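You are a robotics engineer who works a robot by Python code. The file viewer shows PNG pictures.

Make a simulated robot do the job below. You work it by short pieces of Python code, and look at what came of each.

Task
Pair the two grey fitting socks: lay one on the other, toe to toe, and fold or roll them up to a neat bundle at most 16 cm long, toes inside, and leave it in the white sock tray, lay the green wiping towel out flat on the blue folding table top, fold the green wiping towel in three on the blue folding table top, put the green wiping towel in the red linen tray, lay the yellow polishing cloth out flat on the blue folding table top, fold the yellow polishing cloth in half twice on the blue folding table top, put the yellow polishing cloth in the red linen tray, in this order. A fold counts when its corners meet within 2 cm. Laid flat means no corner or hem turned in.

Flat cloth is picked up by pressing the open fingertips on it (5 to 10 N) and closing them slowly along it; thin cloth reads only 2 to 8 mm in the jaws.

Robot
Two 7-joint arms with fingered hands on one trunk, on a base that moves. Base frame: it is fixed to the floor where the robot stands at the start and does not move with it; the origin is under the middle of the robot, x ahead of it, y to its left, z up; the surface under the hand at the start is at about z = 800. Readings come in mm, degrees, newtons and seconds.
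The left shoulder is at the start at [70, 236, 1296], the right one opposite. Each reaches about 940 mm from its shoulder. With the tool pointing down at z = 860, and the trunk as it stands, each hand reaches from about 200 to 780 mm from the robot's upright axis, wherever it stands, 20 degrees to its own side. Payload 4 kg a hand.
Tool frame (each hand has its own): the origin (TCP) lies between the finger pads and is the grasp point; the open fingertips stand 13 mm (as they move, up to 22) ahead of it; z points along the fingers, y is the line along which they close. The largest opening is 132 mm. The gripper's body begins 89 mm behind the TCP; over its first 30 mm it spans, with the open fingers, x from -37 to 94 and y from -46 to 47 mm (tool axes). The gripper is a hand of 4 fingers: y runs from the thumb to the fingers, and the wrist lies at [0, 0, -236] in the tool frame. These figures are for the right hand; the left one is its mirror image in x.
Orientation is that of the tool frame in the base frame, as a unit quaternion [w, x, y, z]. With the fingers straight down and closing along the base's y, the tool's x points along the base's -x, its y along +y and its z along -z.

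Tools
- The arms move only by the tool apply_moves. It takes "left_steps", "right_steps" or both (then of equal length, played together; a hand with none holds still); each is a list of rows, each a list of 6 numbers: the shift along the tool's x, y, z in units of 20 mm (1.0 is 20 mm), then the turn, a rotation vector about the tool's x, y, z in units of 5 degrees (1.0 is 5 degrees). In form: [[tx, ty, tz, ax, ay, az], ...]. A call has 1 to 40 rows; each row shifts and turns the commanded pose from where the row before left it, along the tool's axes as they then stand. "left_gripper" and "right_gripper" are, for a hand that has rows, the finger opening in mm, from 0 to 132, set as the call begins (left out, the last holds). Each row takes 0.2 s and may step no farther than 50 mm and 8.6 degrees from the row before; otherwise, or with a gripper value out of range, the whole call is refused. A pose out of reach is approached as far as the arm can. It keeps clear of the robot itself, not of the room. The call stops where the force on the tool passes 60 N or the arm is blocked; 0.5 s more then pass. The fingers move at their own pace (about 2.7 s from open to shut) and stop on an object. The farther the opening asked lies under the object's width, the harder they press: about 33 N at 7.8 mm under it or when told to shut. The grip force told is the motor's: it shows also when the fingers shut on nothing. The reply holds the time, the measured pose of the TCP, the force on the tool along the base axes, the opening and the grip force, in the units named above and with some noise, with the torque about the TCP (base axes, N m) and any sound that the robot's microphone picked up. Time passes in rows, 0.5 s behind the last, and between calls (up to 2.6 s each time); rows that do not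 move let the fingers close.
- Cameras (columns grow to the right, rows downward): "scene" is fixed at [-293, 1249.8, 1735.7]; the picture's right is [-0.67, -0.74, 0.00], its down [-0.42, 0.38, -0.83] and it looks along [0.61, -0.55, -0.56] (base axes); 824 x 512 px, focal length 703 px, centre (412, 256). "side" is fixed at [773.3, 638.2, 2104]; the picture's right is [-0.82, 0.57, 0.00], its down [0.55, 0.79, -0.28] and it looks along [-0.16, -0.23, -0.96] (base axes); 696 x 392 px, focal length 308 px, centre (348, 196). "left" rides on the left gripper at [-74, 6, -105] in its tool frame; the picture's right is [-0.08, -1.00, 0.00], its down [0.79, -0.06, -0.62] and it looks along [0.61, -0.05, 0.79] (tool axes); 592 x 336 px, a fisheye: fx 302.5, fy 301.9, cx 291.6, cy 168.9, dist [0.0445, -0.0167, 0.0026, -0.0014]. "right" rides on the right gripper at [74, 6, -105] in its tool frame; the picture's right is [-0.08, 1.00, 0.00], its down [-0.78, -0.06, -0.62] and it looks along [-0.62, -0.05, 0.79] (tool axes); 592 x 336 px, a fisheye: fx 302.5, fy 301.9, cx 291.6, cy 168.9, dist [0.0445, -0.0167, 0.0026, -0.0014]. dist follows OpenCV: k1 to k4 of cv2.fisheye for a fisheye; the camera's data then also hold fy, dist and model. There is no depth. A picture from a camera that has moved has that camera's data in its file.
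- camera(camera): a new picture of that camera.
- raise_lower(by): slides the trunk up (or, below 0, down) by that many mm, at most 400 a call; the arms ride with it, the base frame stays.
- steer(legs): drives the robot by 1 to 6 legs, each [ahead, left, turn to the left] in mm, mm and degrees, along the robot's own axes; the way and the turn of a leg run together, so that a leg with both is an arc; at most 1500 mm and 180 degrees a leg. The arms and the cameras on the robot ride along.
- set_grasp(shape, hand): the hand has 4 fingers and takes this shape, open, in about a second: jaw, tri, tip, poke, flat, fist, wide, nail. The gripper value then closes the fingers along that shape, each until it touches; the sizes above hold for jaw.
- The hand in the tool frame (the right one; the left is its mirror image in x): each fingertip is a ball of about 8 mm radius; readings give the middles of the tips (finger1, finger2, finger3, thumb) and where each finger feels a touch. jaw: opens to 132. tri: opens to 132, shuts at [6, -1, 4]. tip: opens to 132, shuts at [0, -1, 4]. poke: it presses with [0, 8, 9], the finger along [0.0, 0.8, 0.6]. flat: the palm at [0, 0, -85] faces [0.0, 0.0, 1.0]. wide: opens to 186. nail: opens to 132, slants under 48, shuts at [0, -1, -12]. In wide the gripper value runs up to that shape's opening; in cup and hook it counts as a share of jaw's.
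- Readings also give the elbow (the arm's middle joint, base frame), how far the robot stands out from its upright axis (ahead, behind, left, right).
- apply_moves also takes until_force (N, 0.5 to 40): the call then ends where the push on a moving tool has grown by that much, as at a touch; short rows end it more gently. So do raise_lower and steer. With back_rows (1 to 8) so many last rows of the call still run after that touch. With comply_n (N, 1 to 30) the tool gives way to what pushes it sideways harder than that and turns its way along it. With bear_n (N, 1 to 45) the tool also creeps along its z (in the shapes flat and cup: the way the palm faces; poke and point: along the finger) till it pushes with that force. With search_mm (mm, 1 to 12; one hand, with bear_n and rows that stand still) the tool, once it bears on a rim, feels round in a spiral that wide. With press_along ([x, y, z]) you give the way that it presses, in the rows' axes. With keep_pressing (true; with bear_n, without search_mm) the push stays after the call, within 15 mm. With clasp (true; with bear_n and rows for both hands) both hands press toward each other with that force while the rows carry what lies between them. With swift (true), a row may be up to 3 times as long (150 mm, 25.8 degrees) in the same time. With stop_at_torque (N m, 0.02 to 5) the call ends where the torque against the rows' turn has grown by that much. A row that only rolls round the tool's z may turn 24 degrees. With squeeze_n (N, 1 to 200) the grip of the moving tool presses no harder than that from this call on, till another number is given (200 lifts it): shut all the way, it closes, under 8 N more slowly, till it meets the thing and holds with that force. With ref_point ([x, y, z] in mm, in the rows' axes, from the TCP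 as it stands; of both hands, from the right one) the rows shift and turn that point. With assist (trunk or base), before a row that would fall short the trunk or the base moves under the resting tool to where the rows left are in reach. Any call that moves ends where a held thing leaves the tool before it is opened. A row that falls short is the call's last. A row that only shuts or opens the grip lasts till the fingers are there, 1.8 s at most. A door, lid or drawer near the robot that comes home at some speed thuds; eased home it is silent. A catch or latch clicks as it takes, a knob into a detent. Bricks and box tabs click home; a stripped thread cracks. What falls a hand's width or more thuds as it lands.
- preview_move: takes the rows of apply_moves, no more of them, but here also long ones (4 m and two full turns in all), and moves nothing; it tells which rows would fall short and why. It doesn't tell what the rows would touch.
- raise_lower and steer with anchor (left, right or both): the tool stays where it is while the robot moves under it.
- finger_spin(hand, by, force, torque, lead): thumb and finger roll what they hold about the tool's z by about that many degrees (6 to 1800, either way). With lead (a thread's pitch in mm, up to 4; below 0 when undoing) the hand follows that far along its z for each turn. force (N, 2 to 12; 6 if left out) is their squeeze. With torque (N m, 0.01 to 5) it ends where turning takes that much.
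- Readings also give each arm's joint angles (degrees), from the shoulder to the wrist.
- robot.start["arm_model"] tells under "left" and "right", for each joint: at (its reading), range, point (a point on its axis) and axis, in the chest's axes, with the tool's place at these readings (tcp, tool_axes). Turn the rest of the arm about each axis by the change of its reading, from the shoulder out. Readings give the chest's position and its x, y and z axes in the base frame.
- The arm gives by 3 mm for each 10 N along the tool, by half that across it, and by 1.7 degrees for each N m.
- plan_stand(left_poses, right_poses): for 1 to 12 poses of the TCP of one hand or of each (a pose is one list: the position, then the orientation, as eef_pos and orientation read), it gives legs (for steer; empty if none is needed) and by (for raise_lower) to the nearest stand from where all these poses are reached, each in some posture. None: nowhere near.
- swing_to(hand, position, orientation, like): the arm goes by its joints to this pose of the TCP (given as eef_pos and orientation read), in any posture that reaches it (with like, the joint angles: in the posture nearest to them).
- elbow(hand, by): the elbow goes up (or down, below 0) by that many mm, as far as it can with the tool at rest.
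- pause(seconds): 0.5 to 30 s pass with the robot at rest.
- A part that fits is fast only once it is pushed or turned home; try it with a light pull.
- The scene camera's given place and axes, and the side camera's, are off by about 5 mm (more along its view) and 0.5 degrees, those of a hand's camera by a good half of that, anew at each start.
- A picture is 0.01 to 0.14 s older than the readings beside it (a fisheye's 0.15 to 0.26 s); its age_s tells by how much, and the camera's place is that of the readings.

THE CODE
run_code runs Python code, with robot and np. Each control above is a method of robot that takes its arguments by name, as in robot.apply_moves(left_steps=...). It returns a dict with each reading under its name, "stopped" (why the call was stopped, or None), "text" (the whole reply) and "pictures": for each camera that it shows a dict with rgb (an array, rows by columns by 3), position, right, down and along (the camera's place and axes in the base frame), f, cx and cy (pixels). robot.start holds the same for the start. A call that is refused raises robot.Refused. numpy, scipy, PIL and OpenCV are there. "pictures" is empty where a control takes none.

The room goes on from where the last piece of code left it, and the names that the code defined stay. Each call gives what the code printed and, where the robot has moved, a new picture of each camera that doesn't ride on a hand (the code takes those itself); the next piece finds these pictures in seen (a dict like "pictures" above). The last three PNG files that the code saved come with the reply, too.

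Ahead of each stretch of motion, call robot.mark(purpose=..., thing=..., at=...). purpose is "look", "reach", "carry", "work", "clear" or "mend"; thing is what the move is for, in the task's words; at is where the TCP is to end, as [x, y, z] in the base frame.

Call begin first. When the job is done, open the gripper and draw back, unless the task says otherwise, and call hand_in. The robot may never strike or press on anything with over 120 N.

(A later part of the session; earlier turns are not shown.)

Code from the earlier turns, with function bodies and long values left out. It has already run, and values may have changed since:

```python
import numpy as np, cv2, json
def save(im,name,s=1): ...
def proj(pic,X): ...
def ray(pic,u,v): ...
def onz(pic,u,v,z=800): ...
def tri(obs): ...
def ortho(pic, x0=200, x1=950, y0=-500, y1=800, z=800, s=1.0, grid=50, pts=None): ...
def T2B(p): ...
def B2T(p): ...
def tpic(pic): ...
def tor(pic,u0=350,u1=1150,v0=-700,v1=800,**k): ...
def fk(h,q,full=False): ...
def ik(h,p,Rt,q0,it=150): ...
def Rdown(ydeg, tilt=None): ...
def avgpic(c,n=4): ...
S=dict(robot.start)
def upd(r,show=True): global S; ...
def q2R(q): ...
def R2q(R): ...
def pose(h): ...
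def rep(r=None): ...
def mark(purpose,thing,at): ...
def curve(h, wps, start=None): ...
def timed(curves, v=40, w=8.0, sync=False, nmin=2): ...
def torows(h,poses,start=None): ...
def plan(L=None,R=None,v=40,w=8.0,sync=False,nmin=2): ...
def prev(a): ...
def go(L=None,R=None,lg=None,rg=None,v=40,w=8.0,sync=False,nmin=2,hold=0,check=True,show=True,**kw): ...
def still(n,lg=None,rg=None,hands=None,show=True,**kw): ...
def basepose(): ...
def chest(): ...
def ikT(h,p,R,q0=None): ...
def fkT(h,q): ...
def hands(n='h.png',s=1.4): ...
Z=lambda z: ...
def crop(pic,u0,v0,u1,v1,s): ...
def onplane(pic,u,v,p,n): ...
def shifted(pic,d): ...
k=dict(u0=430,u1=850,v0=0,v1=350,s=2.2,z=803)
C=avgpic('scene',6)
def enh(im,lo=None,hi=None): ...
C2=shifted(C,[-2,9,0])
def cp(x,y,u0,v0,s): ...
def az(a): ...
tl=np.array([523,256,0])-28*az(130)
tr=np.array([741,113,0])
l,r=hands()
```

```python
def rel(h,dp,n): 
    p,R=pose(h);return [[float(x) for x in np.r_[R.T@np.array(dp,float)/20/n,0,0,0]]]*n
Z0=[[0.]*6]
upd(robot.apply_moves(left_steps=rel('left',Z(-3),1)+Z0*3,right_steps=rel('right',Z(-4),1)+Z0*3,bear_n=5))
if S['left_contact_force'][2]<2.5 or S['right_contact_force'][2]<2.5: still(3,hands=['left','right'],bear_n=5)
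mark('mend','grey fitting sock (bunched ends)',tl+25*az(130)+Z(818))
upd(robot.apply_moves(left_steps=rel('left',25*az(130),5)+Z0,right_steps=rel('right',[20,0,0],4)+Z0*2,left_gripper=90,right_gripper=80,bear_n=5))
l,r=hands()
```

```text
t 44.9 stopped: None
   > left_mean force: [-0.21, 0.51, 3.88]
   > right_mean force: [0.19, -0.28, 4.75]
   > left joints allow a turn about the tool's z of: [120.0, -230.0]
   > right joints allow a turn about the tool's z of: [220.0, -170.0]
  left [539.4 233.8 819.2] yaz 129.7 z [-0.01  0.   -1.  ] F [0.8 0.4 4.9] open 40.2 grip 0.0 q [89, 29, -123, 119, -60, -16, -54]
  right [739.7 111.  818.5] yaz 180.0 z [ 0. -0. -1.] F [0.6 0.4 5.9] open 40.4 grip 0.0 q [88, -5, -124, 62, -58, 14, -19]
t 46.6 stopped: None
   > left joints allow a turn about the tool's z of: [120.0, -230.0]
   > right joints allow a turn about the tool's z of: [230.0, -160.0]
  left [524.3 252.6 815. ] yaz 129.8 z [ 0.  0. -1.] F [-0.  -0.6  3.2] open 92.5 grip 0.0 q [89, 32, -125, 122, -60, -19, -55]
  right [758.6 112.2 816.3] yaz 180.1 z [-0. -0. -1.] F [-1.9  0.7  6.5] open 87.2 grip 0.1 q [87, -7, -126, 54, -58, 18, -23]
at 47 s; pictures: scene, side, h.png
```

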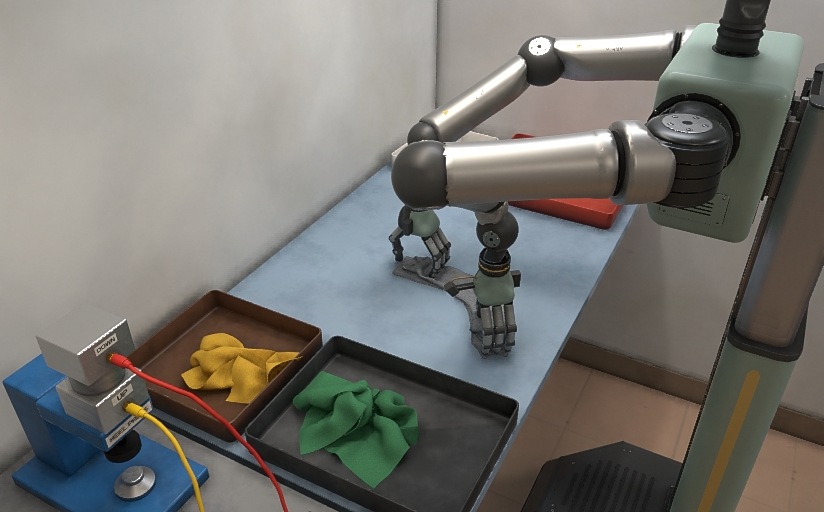

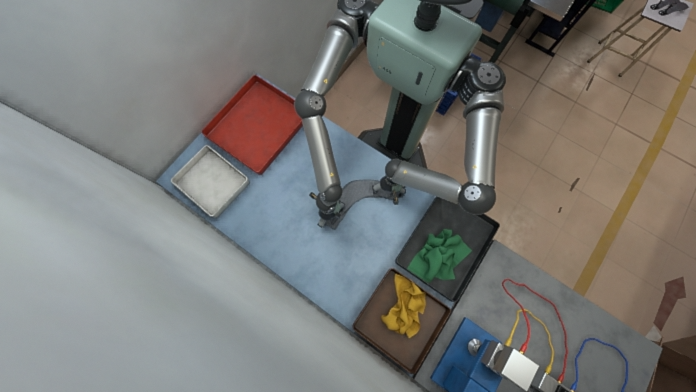

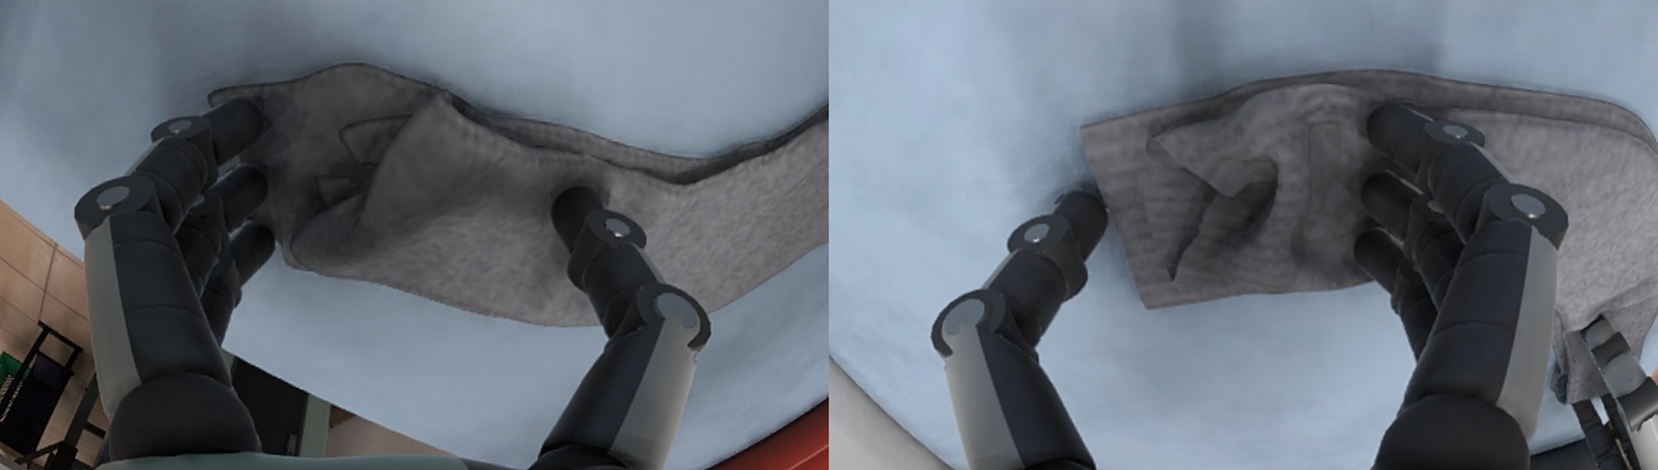

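```python
l=avgpic('left',3);r=avgpic('right',3);C=avgpic('scene',3)
save(enh(crop(l,130,30,480,250,4),15,150),'a.png');save(enh(crop(r,160,30,450,240,4),15,150),'b.png')
save(np.hstack([enh(tor(l,**k),10,190),enh(tor(r,**k),10,190)]),'c.png')
print(S['left_fingertips'],S['right_fingertips']);print(S['text'])
```

```text
[[-23.0, 53.1, 5.2], [-0.4, 52.0, 4.6], [22.8, 53.2, 4.5], [0.7, -59.1, 2.5]] [[23.4, 51.5, 4.5], [0.0, 50.9, 4.7], [-23.1, 50.0, 5.5], [-0.1, -50.1, 3.2]]
time: 46.6
left_eef_pos: [406.3, 416.7, 815.0]
left_orientation: [0.002, -0.499, 0.867, 0.001]
left_contact_force: [0.2, -0.6, 3.2]
left_ft_torque: [-0.04, -0.07, 0.02]
left_opening: 92.5
left_finger_force: 0.0
left_shape: jaw
left_fingertips: [[-23.0, 53.1, 5.2], [-0.4, 52.0, 4.6], [22.8, 53.2, 4.5], [0.7, -59.1, 2.5]]
left_joint angles: [88.8, 32.3, -124.6, 122.2, -59.7, -19.1, -55.0]
left_elbow: [341.6, 652.8, 1272.3]
right_eef_pos: [674.5, 364.9, 816.3]
right_orientation: [0.002, 0.82, -0.573, -0.001]
right_contact_force: [-2.0, 0.0, 6.5]
right_ft_torque: [-0.07, 0.29, -0.03]
right_opening: 87.2
right_finger_force: 0.1
right_shape: jaw
right_fingertips: [[23.4, 51.5, 4.5], [0.0, 50.9, 4.7], [-23.1, 50.0, 5.5], [-0.1, -50.1, 3.2]]
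right_joint angles: [87.1, -7.4, -126.0, 53.8, -58.4, 17.7, -23.0]
right_elbow: [562.5, 129.0, 1260.6]
left joints allow a turn about the tool's z of: [120.0, -230.0]
right joints allow a turn about the tool's z of: [230.0, -160.0]
trunk travel left (down, up): [-778.0, 162.0]
robot x, y, heading: [122.8, 143.3, 20.0]
stands out: [673.0, 288.0, 480.0, 299.0]
chest position: [123.2, 148.7, 1295.8]
chest axes: [[0.9405, 0.3399, -0.003], [-0.3399, 0.9405, -0.0008], [0.0026, 0.0018, 1.0]]
at 48 s; pictures: a.png, b.png, c.png
```

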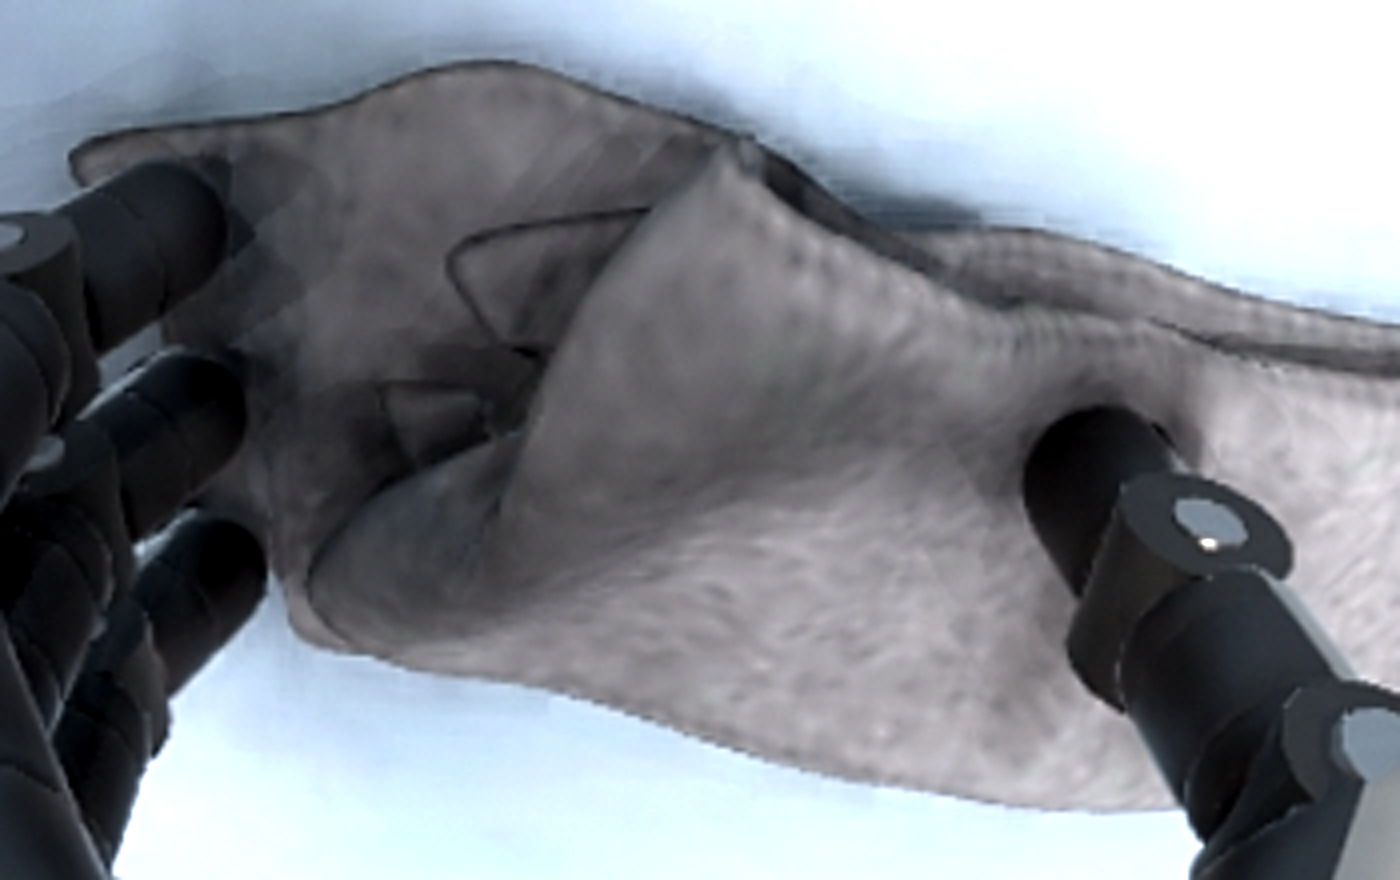

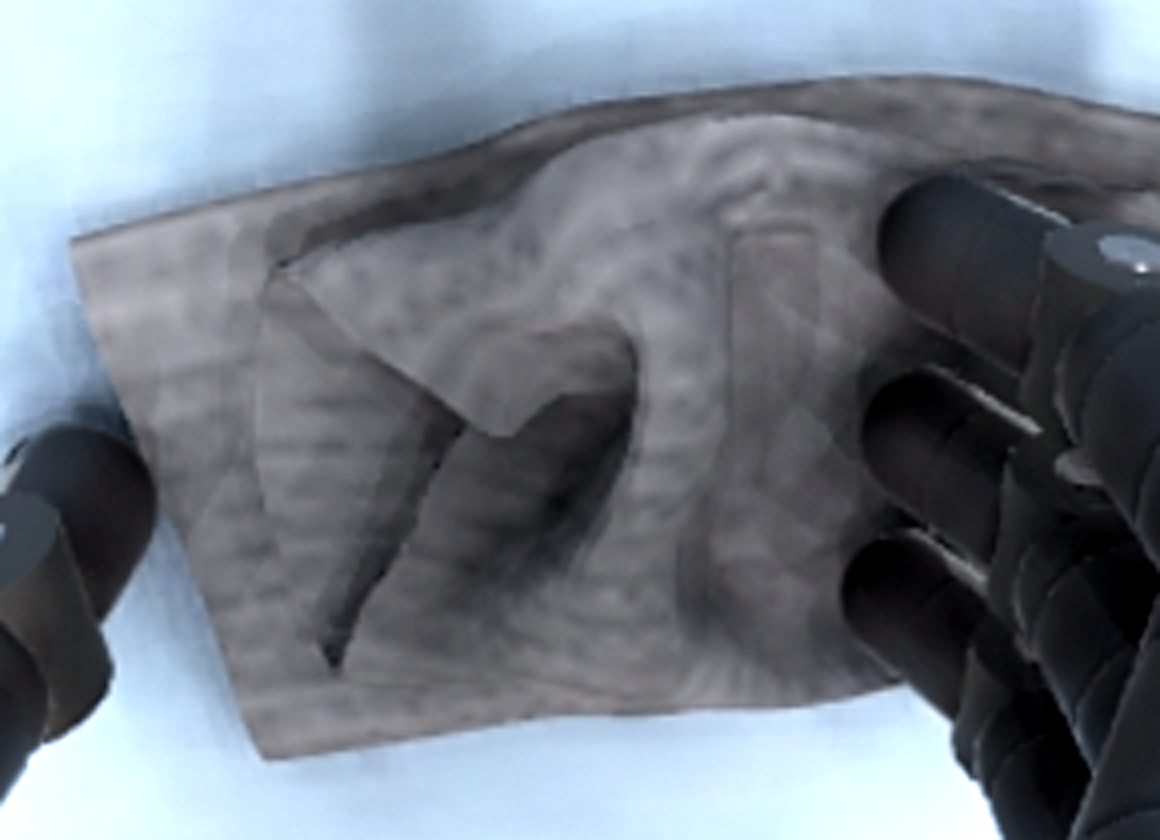

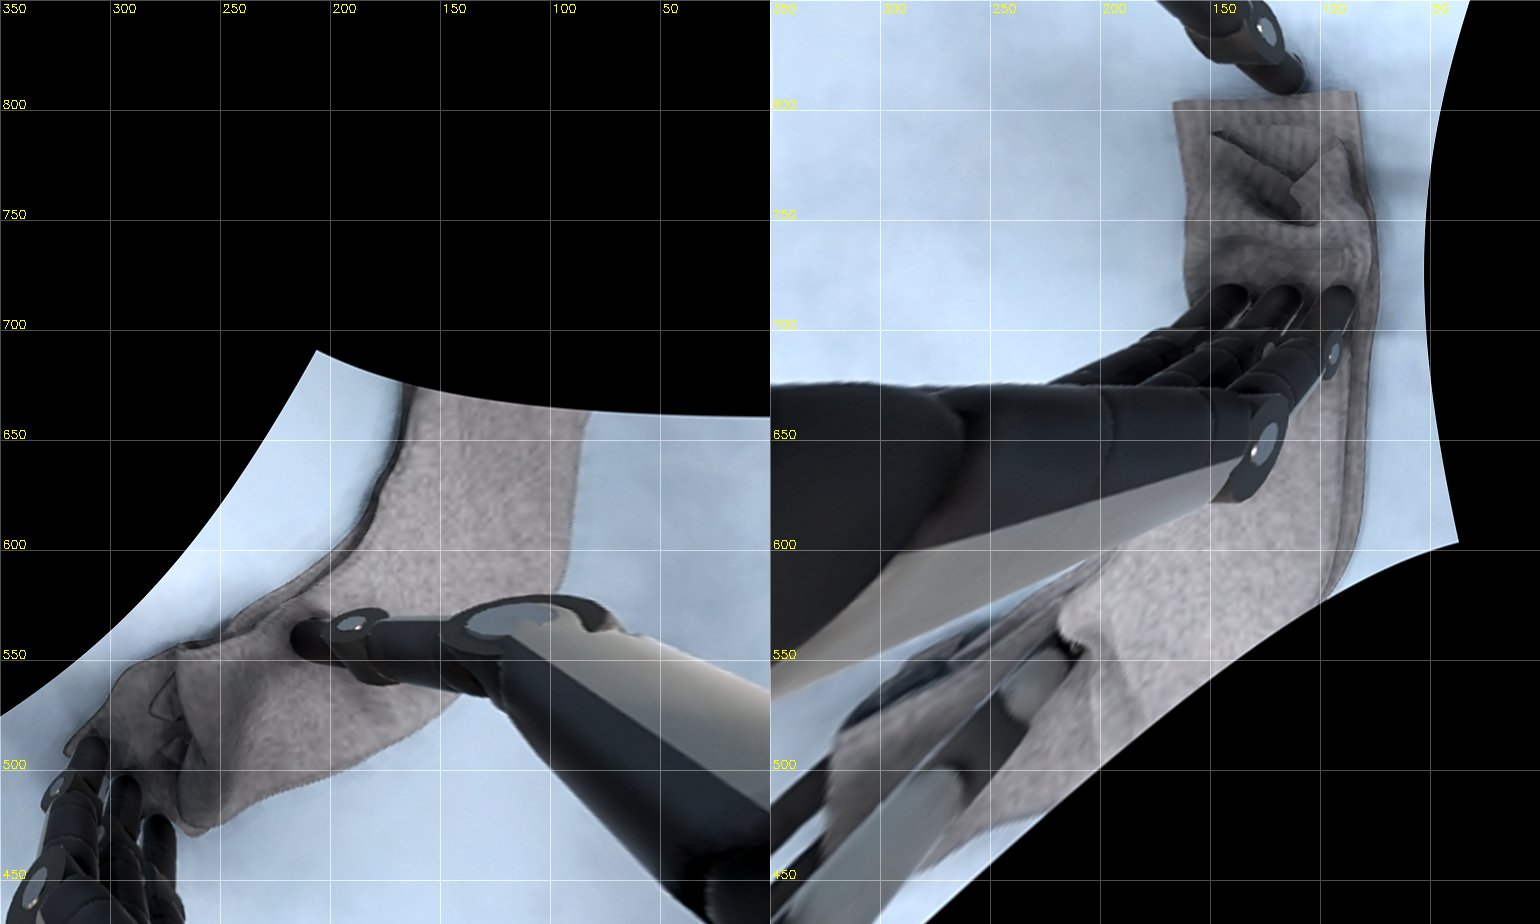

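```python
tl=np.array([522,271,0])-30*az(133);tr=np.array([742,115,0])
mark('mend','grey fitting sock (bunched ends)',tl+Z(818))
pl,_=pose('left');pr,_=pose('right')
go(L=[pl+Z(18),(tl+Z(848),Rdown(133))],R=[pr+Z(18),tr+Z(848)],v=20,show=False)
upd(robot.set_grasp(shape='tip',hand='left'))
print(S['left_fingertips'])
go(L=[tl+Z(838)],R=[tr+Z(838)],lg=44,rg=44,v=1.5,show=True)
print(S['left_fingertips'])
l,r=hands()
save(np.hstack([enh(tor(l,**k),10,190),enh(tor(r,**k),10,190)]),'c.png')
```

```text
t 50.6 stopped: None
  left [543.2 249.8 846.5] yaz 132.9 z [-0.  0. -1.] F [-0.1  0.4  0.3] open 130.5 grip 0.1 q [93, 33, -122, 123, -63, -14, -51]
  right [743.2 115.6 847.2] yaz 180.0 z [ 0.01 -0.   -1.  ] F [ 0.8 -0.2  0.4] open 79.6 grip 0.2 q [91, -4, -122, 64, -61, 14, -19]
[[-22.7, 97.6, -8.7], [-0.4, 73.5, 5.3], [23.1, 99.8, -9.9], [0.0, -74.3, 3.7]]
t 54.7 stopped: None
   > left joints allow a turn about the tool's z of: [120.0, -230.0]
   > right joints allow a turn about the tool's z of: [210.0, -170.0]
  left [542.1 249.5 840.1] yaz 132.9 z [-0.  0. -1.] F [-0.3  0.1 -0.2] open 44.2 grip 0.0 q [92, 33, -122, 122, -62, -15, -52]
  right [742.3 114.3 836.8] yaz 180.0 z [ 0.  0. -1.] F [-0.4 -0.2 -0.1] open 43.8 grip 0.1 q [90, -4, -123, 63, -60, 14, -19]
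[[-22.9, 102.8, -12.2], [0.2, 29.6, 5.5], [22.9, 101.7, -10.2], [0.4, -32.4, 3.8]]
at 55 s; pictures: scene, side, h.png, c.png
```

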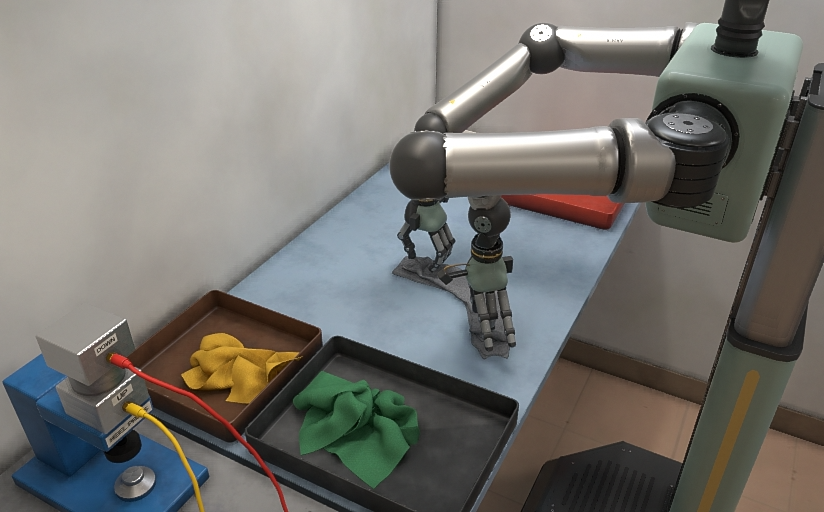

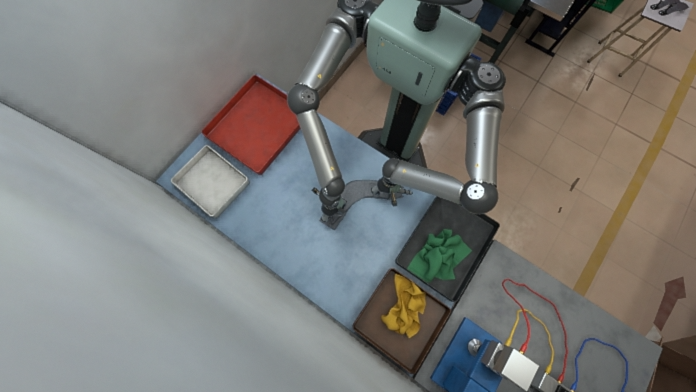

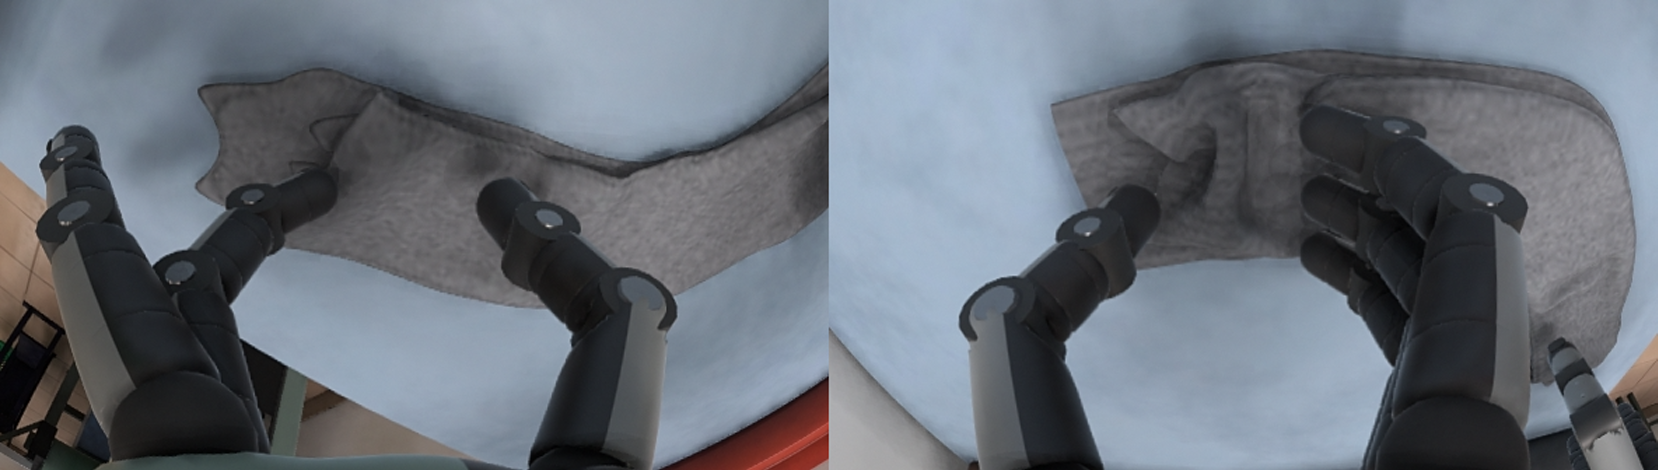

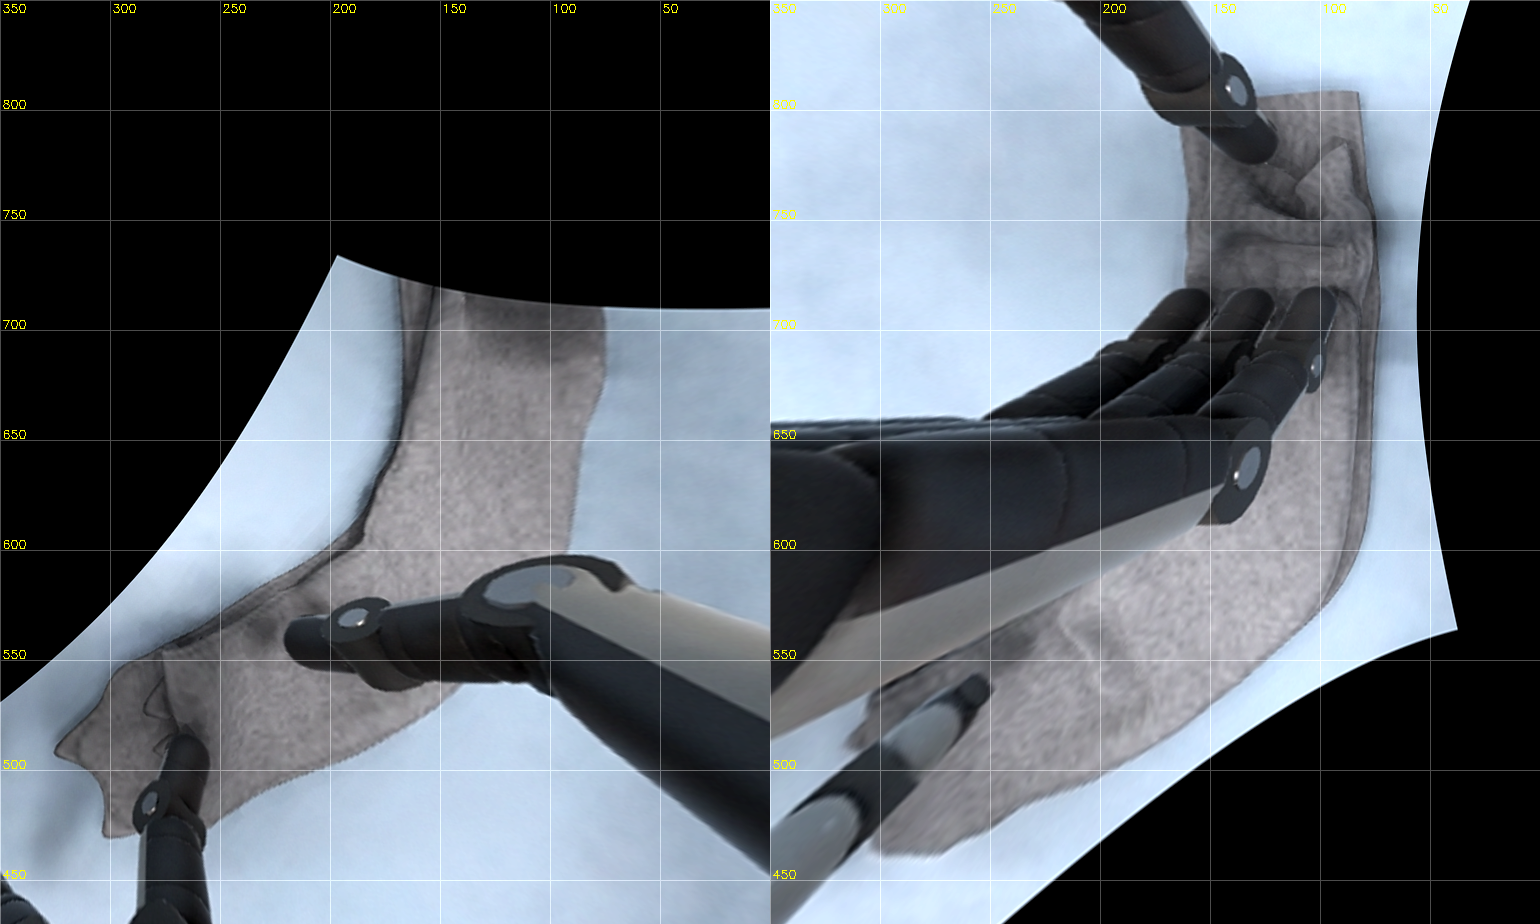

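```python
tl=np.array([528,277,0])-30*az(133);tr=np.array([742,115,0])
go(L=[tl+Z(828),tl+Z(819)],R=[tr+Z(827),tr+Z(818)],v=10,hold=3,bear_n=5)
upd(robot.apply_moves(left_steps=rel('left',19*az(133),4)+Z0*2,right_steps=rel('right',[14,0,0],3)+Z0*3,left_gripper=82,right_gripper=72,bear_n=5))
l,r=hands()
save(np.hstack([enh(tor(l,**k),10,190),enh(tor(r,**k),10,190)]),'c.png')
```

```text
t 56.6 stopped: None
   > left_mean force: [-0.81, 0.65, 8.92]
   > right_mean force: [0.16, -0.12, 8.34]
   > left joints allow a turn about the tool's z of: [120.0, -230.0]
   > right joints allow a turn about the tool's z of: [220.0, -170.0]
  left [548.8 254.2 816.3] yaz 132.9 z [-0.  0. -1.] F [-0.9  0.5  8. ] open 43.7 grip 0.1 q [89, 33, -123, 118, -60, -16, -55]
  right [741.3 116.1 817.7] yaz 180.0 z [ 0. -0. -1.] F [ 1.3 -0.3  6.8] open 44.5 grip 0.1 q [88, -5, -124, 60, -59, 14, -20]
t 58.3 stopped: None
   > left_mean force: [0.5, -0.36, 1.78]
   > right_mean force: [-0.87, -0.23, 4.82]
   > left joints allow a turn about the tool's z of: [120.0, -230.0]
   > right joints allow a turn about the tool's z of: [270.0, -160.0]
  left [536.2 269.8 812.1] yaz 132.9 z [-0.  0. -1.] F [ 0.4 -0.5 -0.6] open 28.2 grip 9.2 q [88, 35, -124, 121, -60, -18, -56]
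  right [754.9 115.8 817.7] yaz 180.0 z [-0. -0. -1.] F [-1.4  0.3  6.1] open 77.5 grip 0.1 q [87, -7, -125, 54, -59, 17, -23]
at 59 s; pictures: scene, side, h.png, c.png
```

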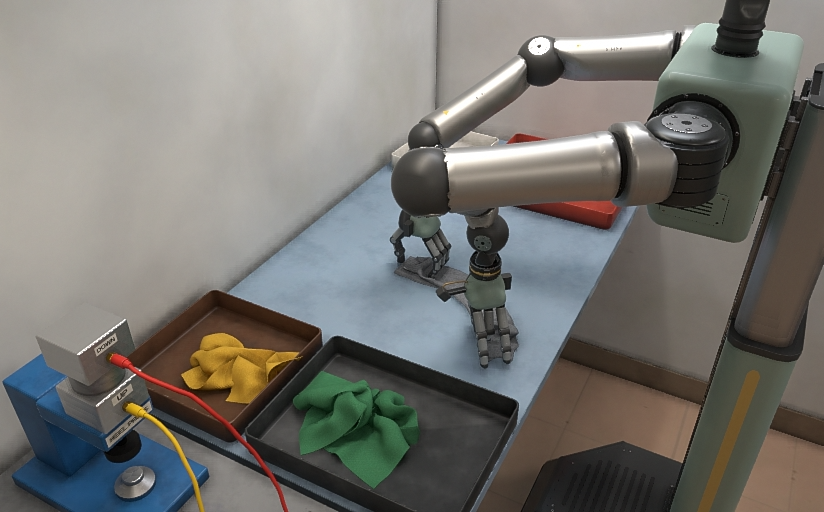

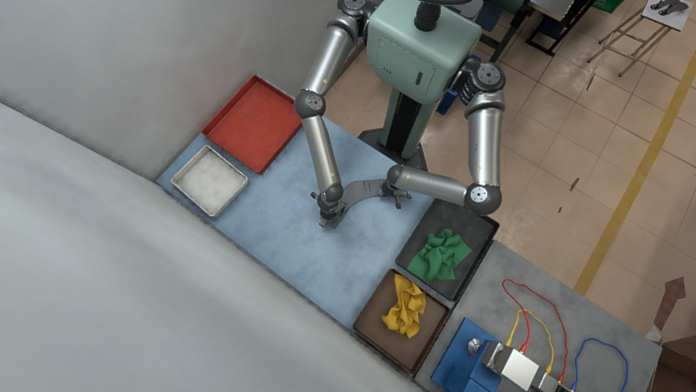

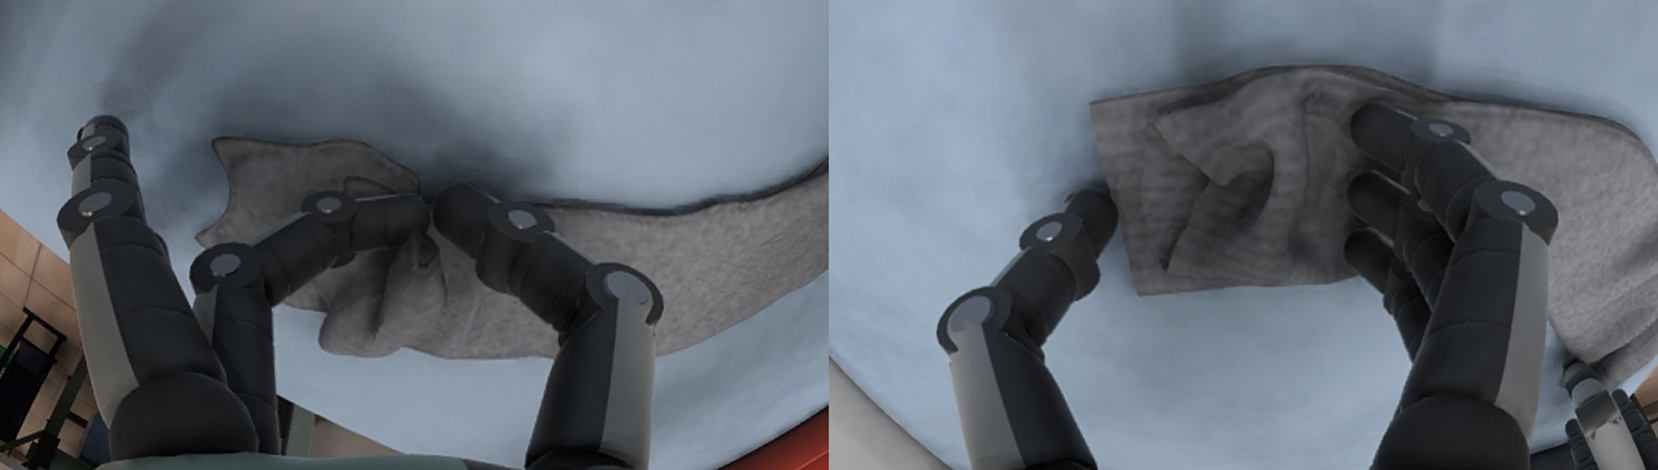

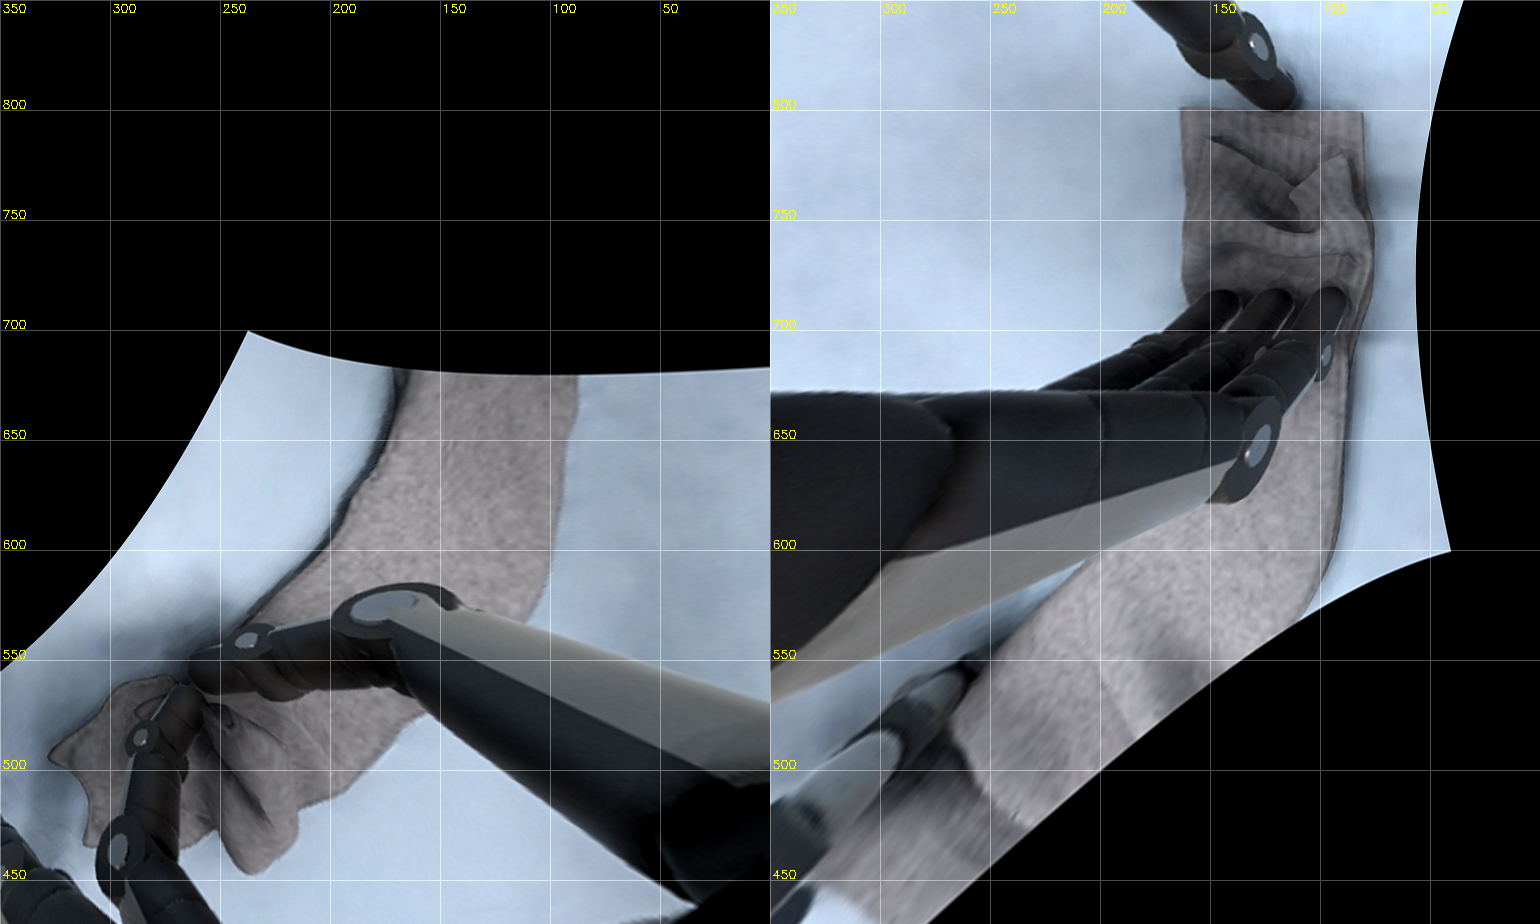

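```python
print(S['text'])
r0=upd(robot.pause(seconds=0.5));print(r0['text'])
l=avgpic('left',2);C=avgpic('scene',2)
save(enh(crop(l,0,30,592,336,2.6),15,170),'a.png');save(crop(C,380,190,580,380,5),'b.png')
```

```text
time: 58.3
left_eef_pos: [411.6, 436.9, 812.1]
left_orientation: [0.0, -0.522, 0.853, 0.001]
left_contact_force: [0.5, -0.3, -0.6]
left_mean force: [0.5, -0.36, 1.78]
left_ft_torque: [0.0, -0.03, 0.0]
left_opening: 28.2
left_finger_force: 9.2
left_shape: tip
left_fingertips: [[-22.3, 93.3, -5.3], [0.3, 2.5, -6.2], [23.2, 92.1, -4.1], [0.3, -16.7, -1.9]]
left_joint angles: [88.5, 35.4, -124.1, 120.7, -59.7, -18.3, -56.2]
left_elbow: [324.8, 661.5, 1267.5]
right_eef_pos: [669.8, 367.0, 817.7]
right_orientation: [0.002, 0.819, -0.574, 0.0]
right_contact_force: [-1.4, -0.2, 6.1]
right_mean force: [-0.87, -0.23, 4.82]
right_ft_torque: [-0.12, 0.33, -0.01]
right_opening: 77.5
right_finger_force: 0.1
right_shape: jaw
right_fingertips: [[23.5, 45.2, 4.5], [0.4, 45.1, 4.7], [-22.7, 45.8, 5.4], [0.4, -45.8, 4.0]]
right_joint angles: [87.0, -7.2, -125.0, 54.5, -59.1, 16.8, -22.8]
right_elbow: [564.8, 132.4, 1259.5]
left joints allow a turn about the tool's z of: [120.0, -230.0]
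right joints allow a turn about the tool's z of: [270.0, -160.0]
trunk travel left (down, up): [-778.0, 162.0]
robot x, y, heading: [122.8, 143.3, 20.0]
stands out: [668.0, 288.0, 496.0, 298.0]
chest position: [123.9, 149.9, 1296.0]
chest axes: [[0.9404, 0.3399, -0.0033], [-0.34, 0.9404, -0.0013], [0.0027, 0.0023, 1.0]]
t 59.3 stopped: None
   > left_mean force: [0.25, -0.08, 3.16]
   > right_mean force: [-1.58, -0.2, 5.98]
  left [536.4 268.1 813.4] yaz 133.1 z [ 0.  0. -1.] F [ 1.  -1.   2.9] open 12.2 grip 0.6 q [89, 35, -124, 121, -60, -18, -56]
  right [755.3 115.6 817.9] yaz 180.0 z [-0. -0. -1.] F [-1.7 -0.2  5.9] open 71.7 grip 0.1 q [87, -7, -125, 54, -59, 17, -23]
time: 59.3
left_eef_pos: [412.3, 435.4, 813.4]
left_orientation: [0.0, -0.523, 0.852, 0.0]
left_contact_force: [1.3, -0.6, 2.9]
left_mean force: [0.25, -0.08, 3.16]
left_ft_torque: [0.0, 0.03, -0.03]
left_opening: 12.2
left_finger_force: 0.6
left_shape: tip
left_fingertips: [[-23.5, 93.4, -4.4], [-0.1, 10.9, 3.3], [23.6, 93.1, -3.4], [0.1, -11.8, 1.9]]
left_joint angles: [88.6, 35.4, -124.0, 120.8, -59.7, -18.1, -56.1]
left_elbow: [322.5, 659.1, 1270.0]
right_eef_pos: [670.2, 366.9, 817.9]
right_orientation: [0.001, 0.819, -0.574, 0.0]
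right_contact_force: [-1.5, -0.8, 5.9]
right_mean force: [-1.58, -0.2, 5.98]
right_ft_torque: [-0.14, 0.25, -0.02]
right_opening: 71.7
right_finger_force: 0.1
right_shape: jaw
right_fingertips: [[22.8, 42.6, 6.5], [-0.2, 43.6, 4.8], [-23.1, 42.5, 5.4], [0.4, -45.8, 4.0]]
right_joint angles: [87.0, -7.2, -125.0, 54.5, -59.0, 16.7, -22.8]
right_elbow: [564.8, 132.4, 1259.5]
trunk travel left (down, up): [-778.0, 162.0]
robot x, y, heading: [122.9, 143.3, 20.0]
stands out: [668.0, 288.0, 496.0, 299.0]
chest position: [123.8, 149.5, 1296.1]
chest axes: [[0.9405, 0.3399, -0.003], [-0.3399, 0.9405, -0.001], [0.0025, 0.0019, 1.0]]
at 60 s; pictures: scene, side, a.png, b.png
```

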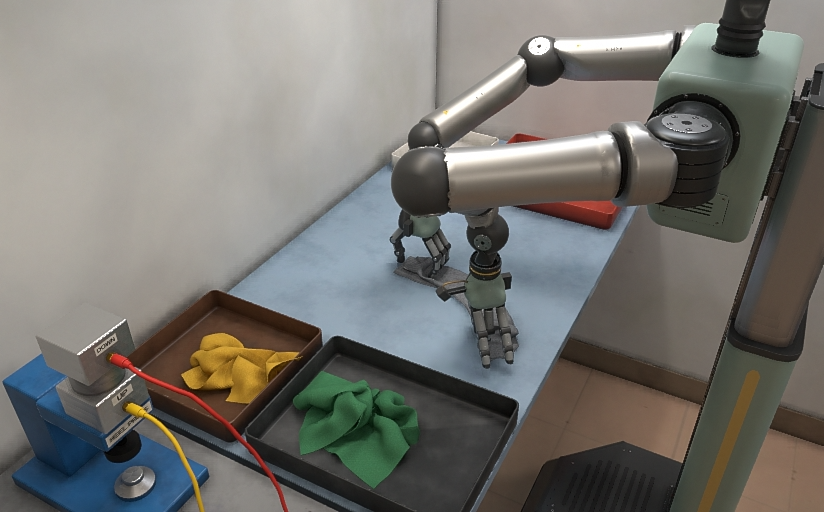

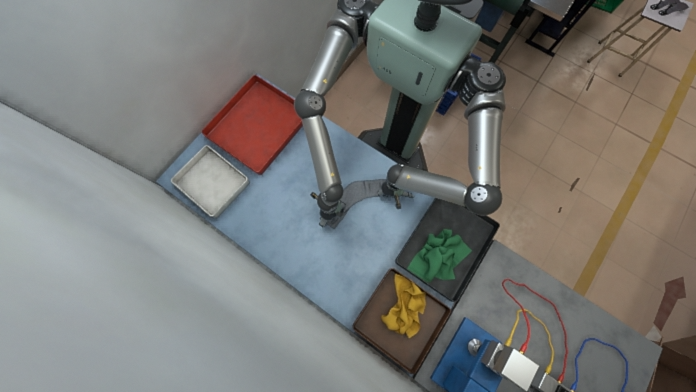

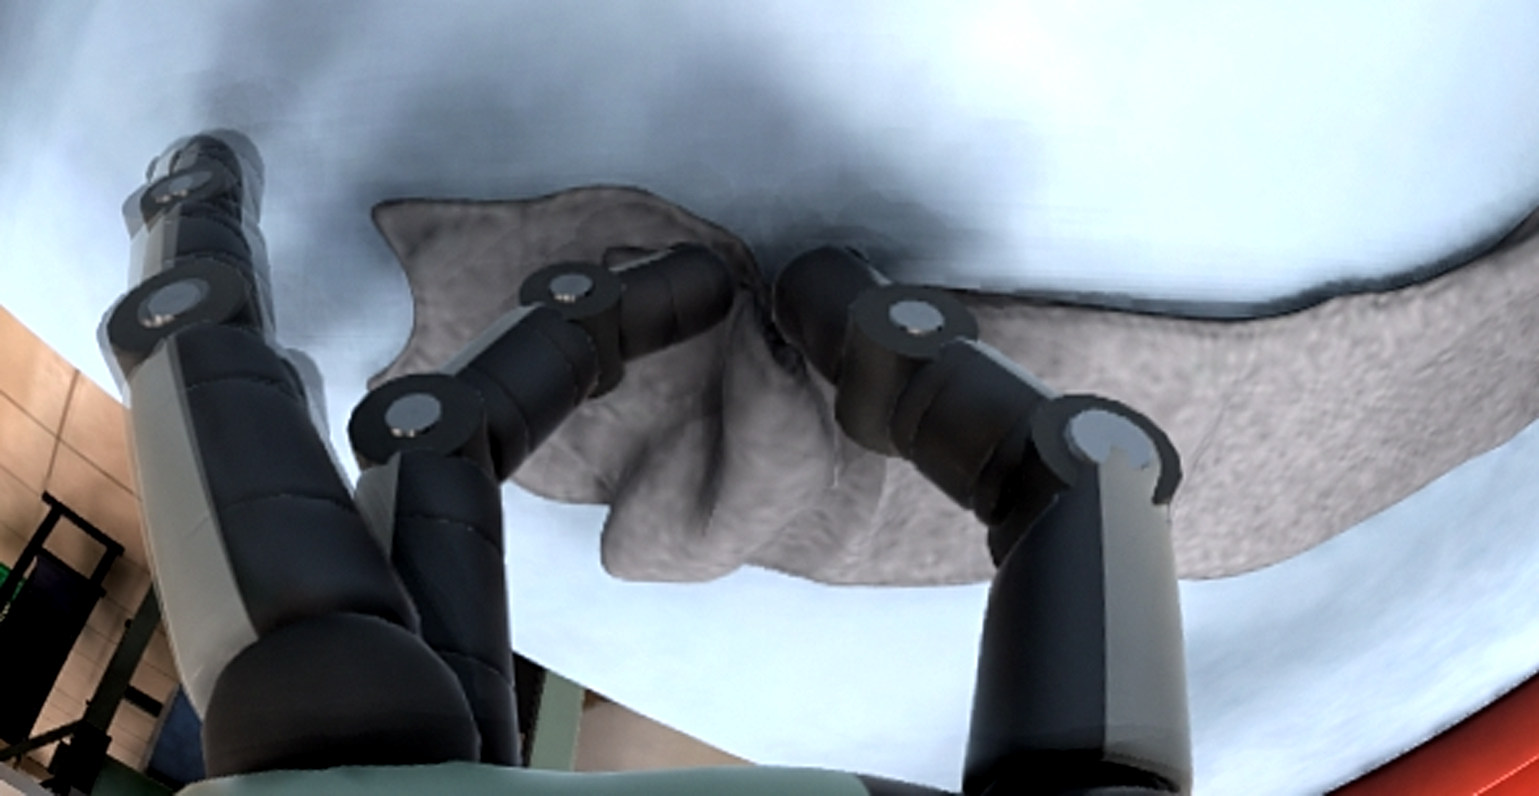

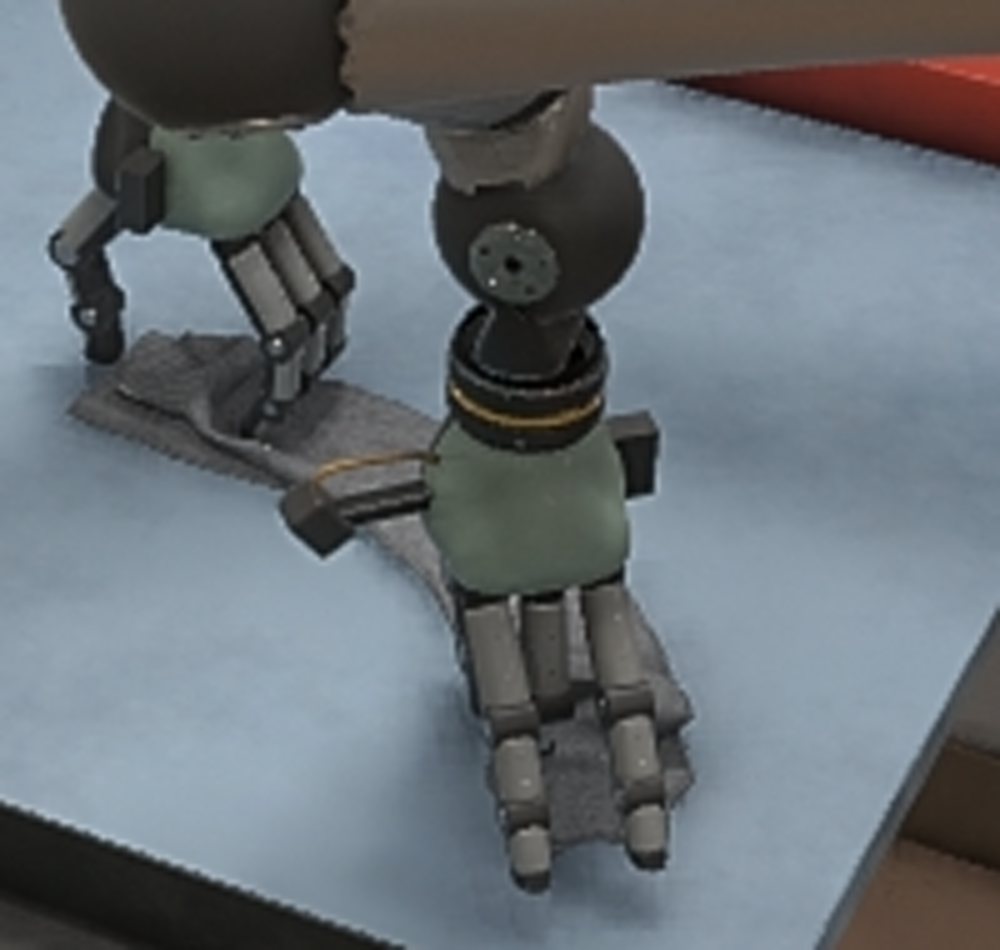

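```python
mark('mend','grey fitting sock (toe)',[530,275,880])
upd(robot.apply_moves(left_steps=rel('left',Z(6),4)+Z0*3))
print(S['left_fingertips'])
pl,_=pose('left');pr,_=pose('right')
go(L=[pl+Z(60)],R=[pr+Z(25),[745,90,880]],v=20)
print(S['left_fingertips'])
l,r=hands()
save(np.hstack([enh(tor(l,**k),10,190),enh(tor(r,**k),10,190)]),'c.png')
```

```text
t 61.3 stopped: None
   > left_mean force: [0.28, -0.32, 0.06]
   > right_mean force: [0.29, 0.38, 6.17]
   > left joints allow a turn about the tool's z of: [120.0, -230.0]
  left [536.2 269.7 817.1] yaz 133.1 z [ 0.  0. -1.] F [1.1 0.8 0.2] open 10.4 grip 0.9 q [89, 36, -124, 121, -60, -18, -56]
  right [757.2 114.3 817.1] yaz 180.1 z [-0. -0. -1.] F [ 0.8 -1.   6. ] open 72.9 grip 0.0 q [87, -7, -125, 54, -59, 17, -23]
[[-23.3, 101.5, -10.6], [0.3, 13.7, 4.1], [23.1, 100.3, -10.2], [0.4, -12.0, 2.7]]
t 62.8 stopped: None
   > left joints allow a turn about the tool's z of: [120.0, -220.0]
   > right joints allow a turn about the tool's z of: [200.0, -170.0]
  left [536.3 270.6 879.1] yaz 133.1 z [ 0.  0. -1.] F [ 0.9  0.6 -0.4] open 64.9 grip 0.1 q [96, 38, -120, 128, -66, -12, -51]
  right [743.7  89.8 878.8] yaz 180.0 z [ 0. -0. -1.] F [-0.4  0.1  1.1] open 72.9 grip 0.2 q [95, 1, -120, 70, -63, 14, -19]
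[[-22.8, 97.6, -7.3], [0.1, 41.3, 4.7], [23.2, 103.4, -13.0], [-0.6, -42.1, 3.7]]
at 63 s; pictures: scene, side, h.png, c.png
```

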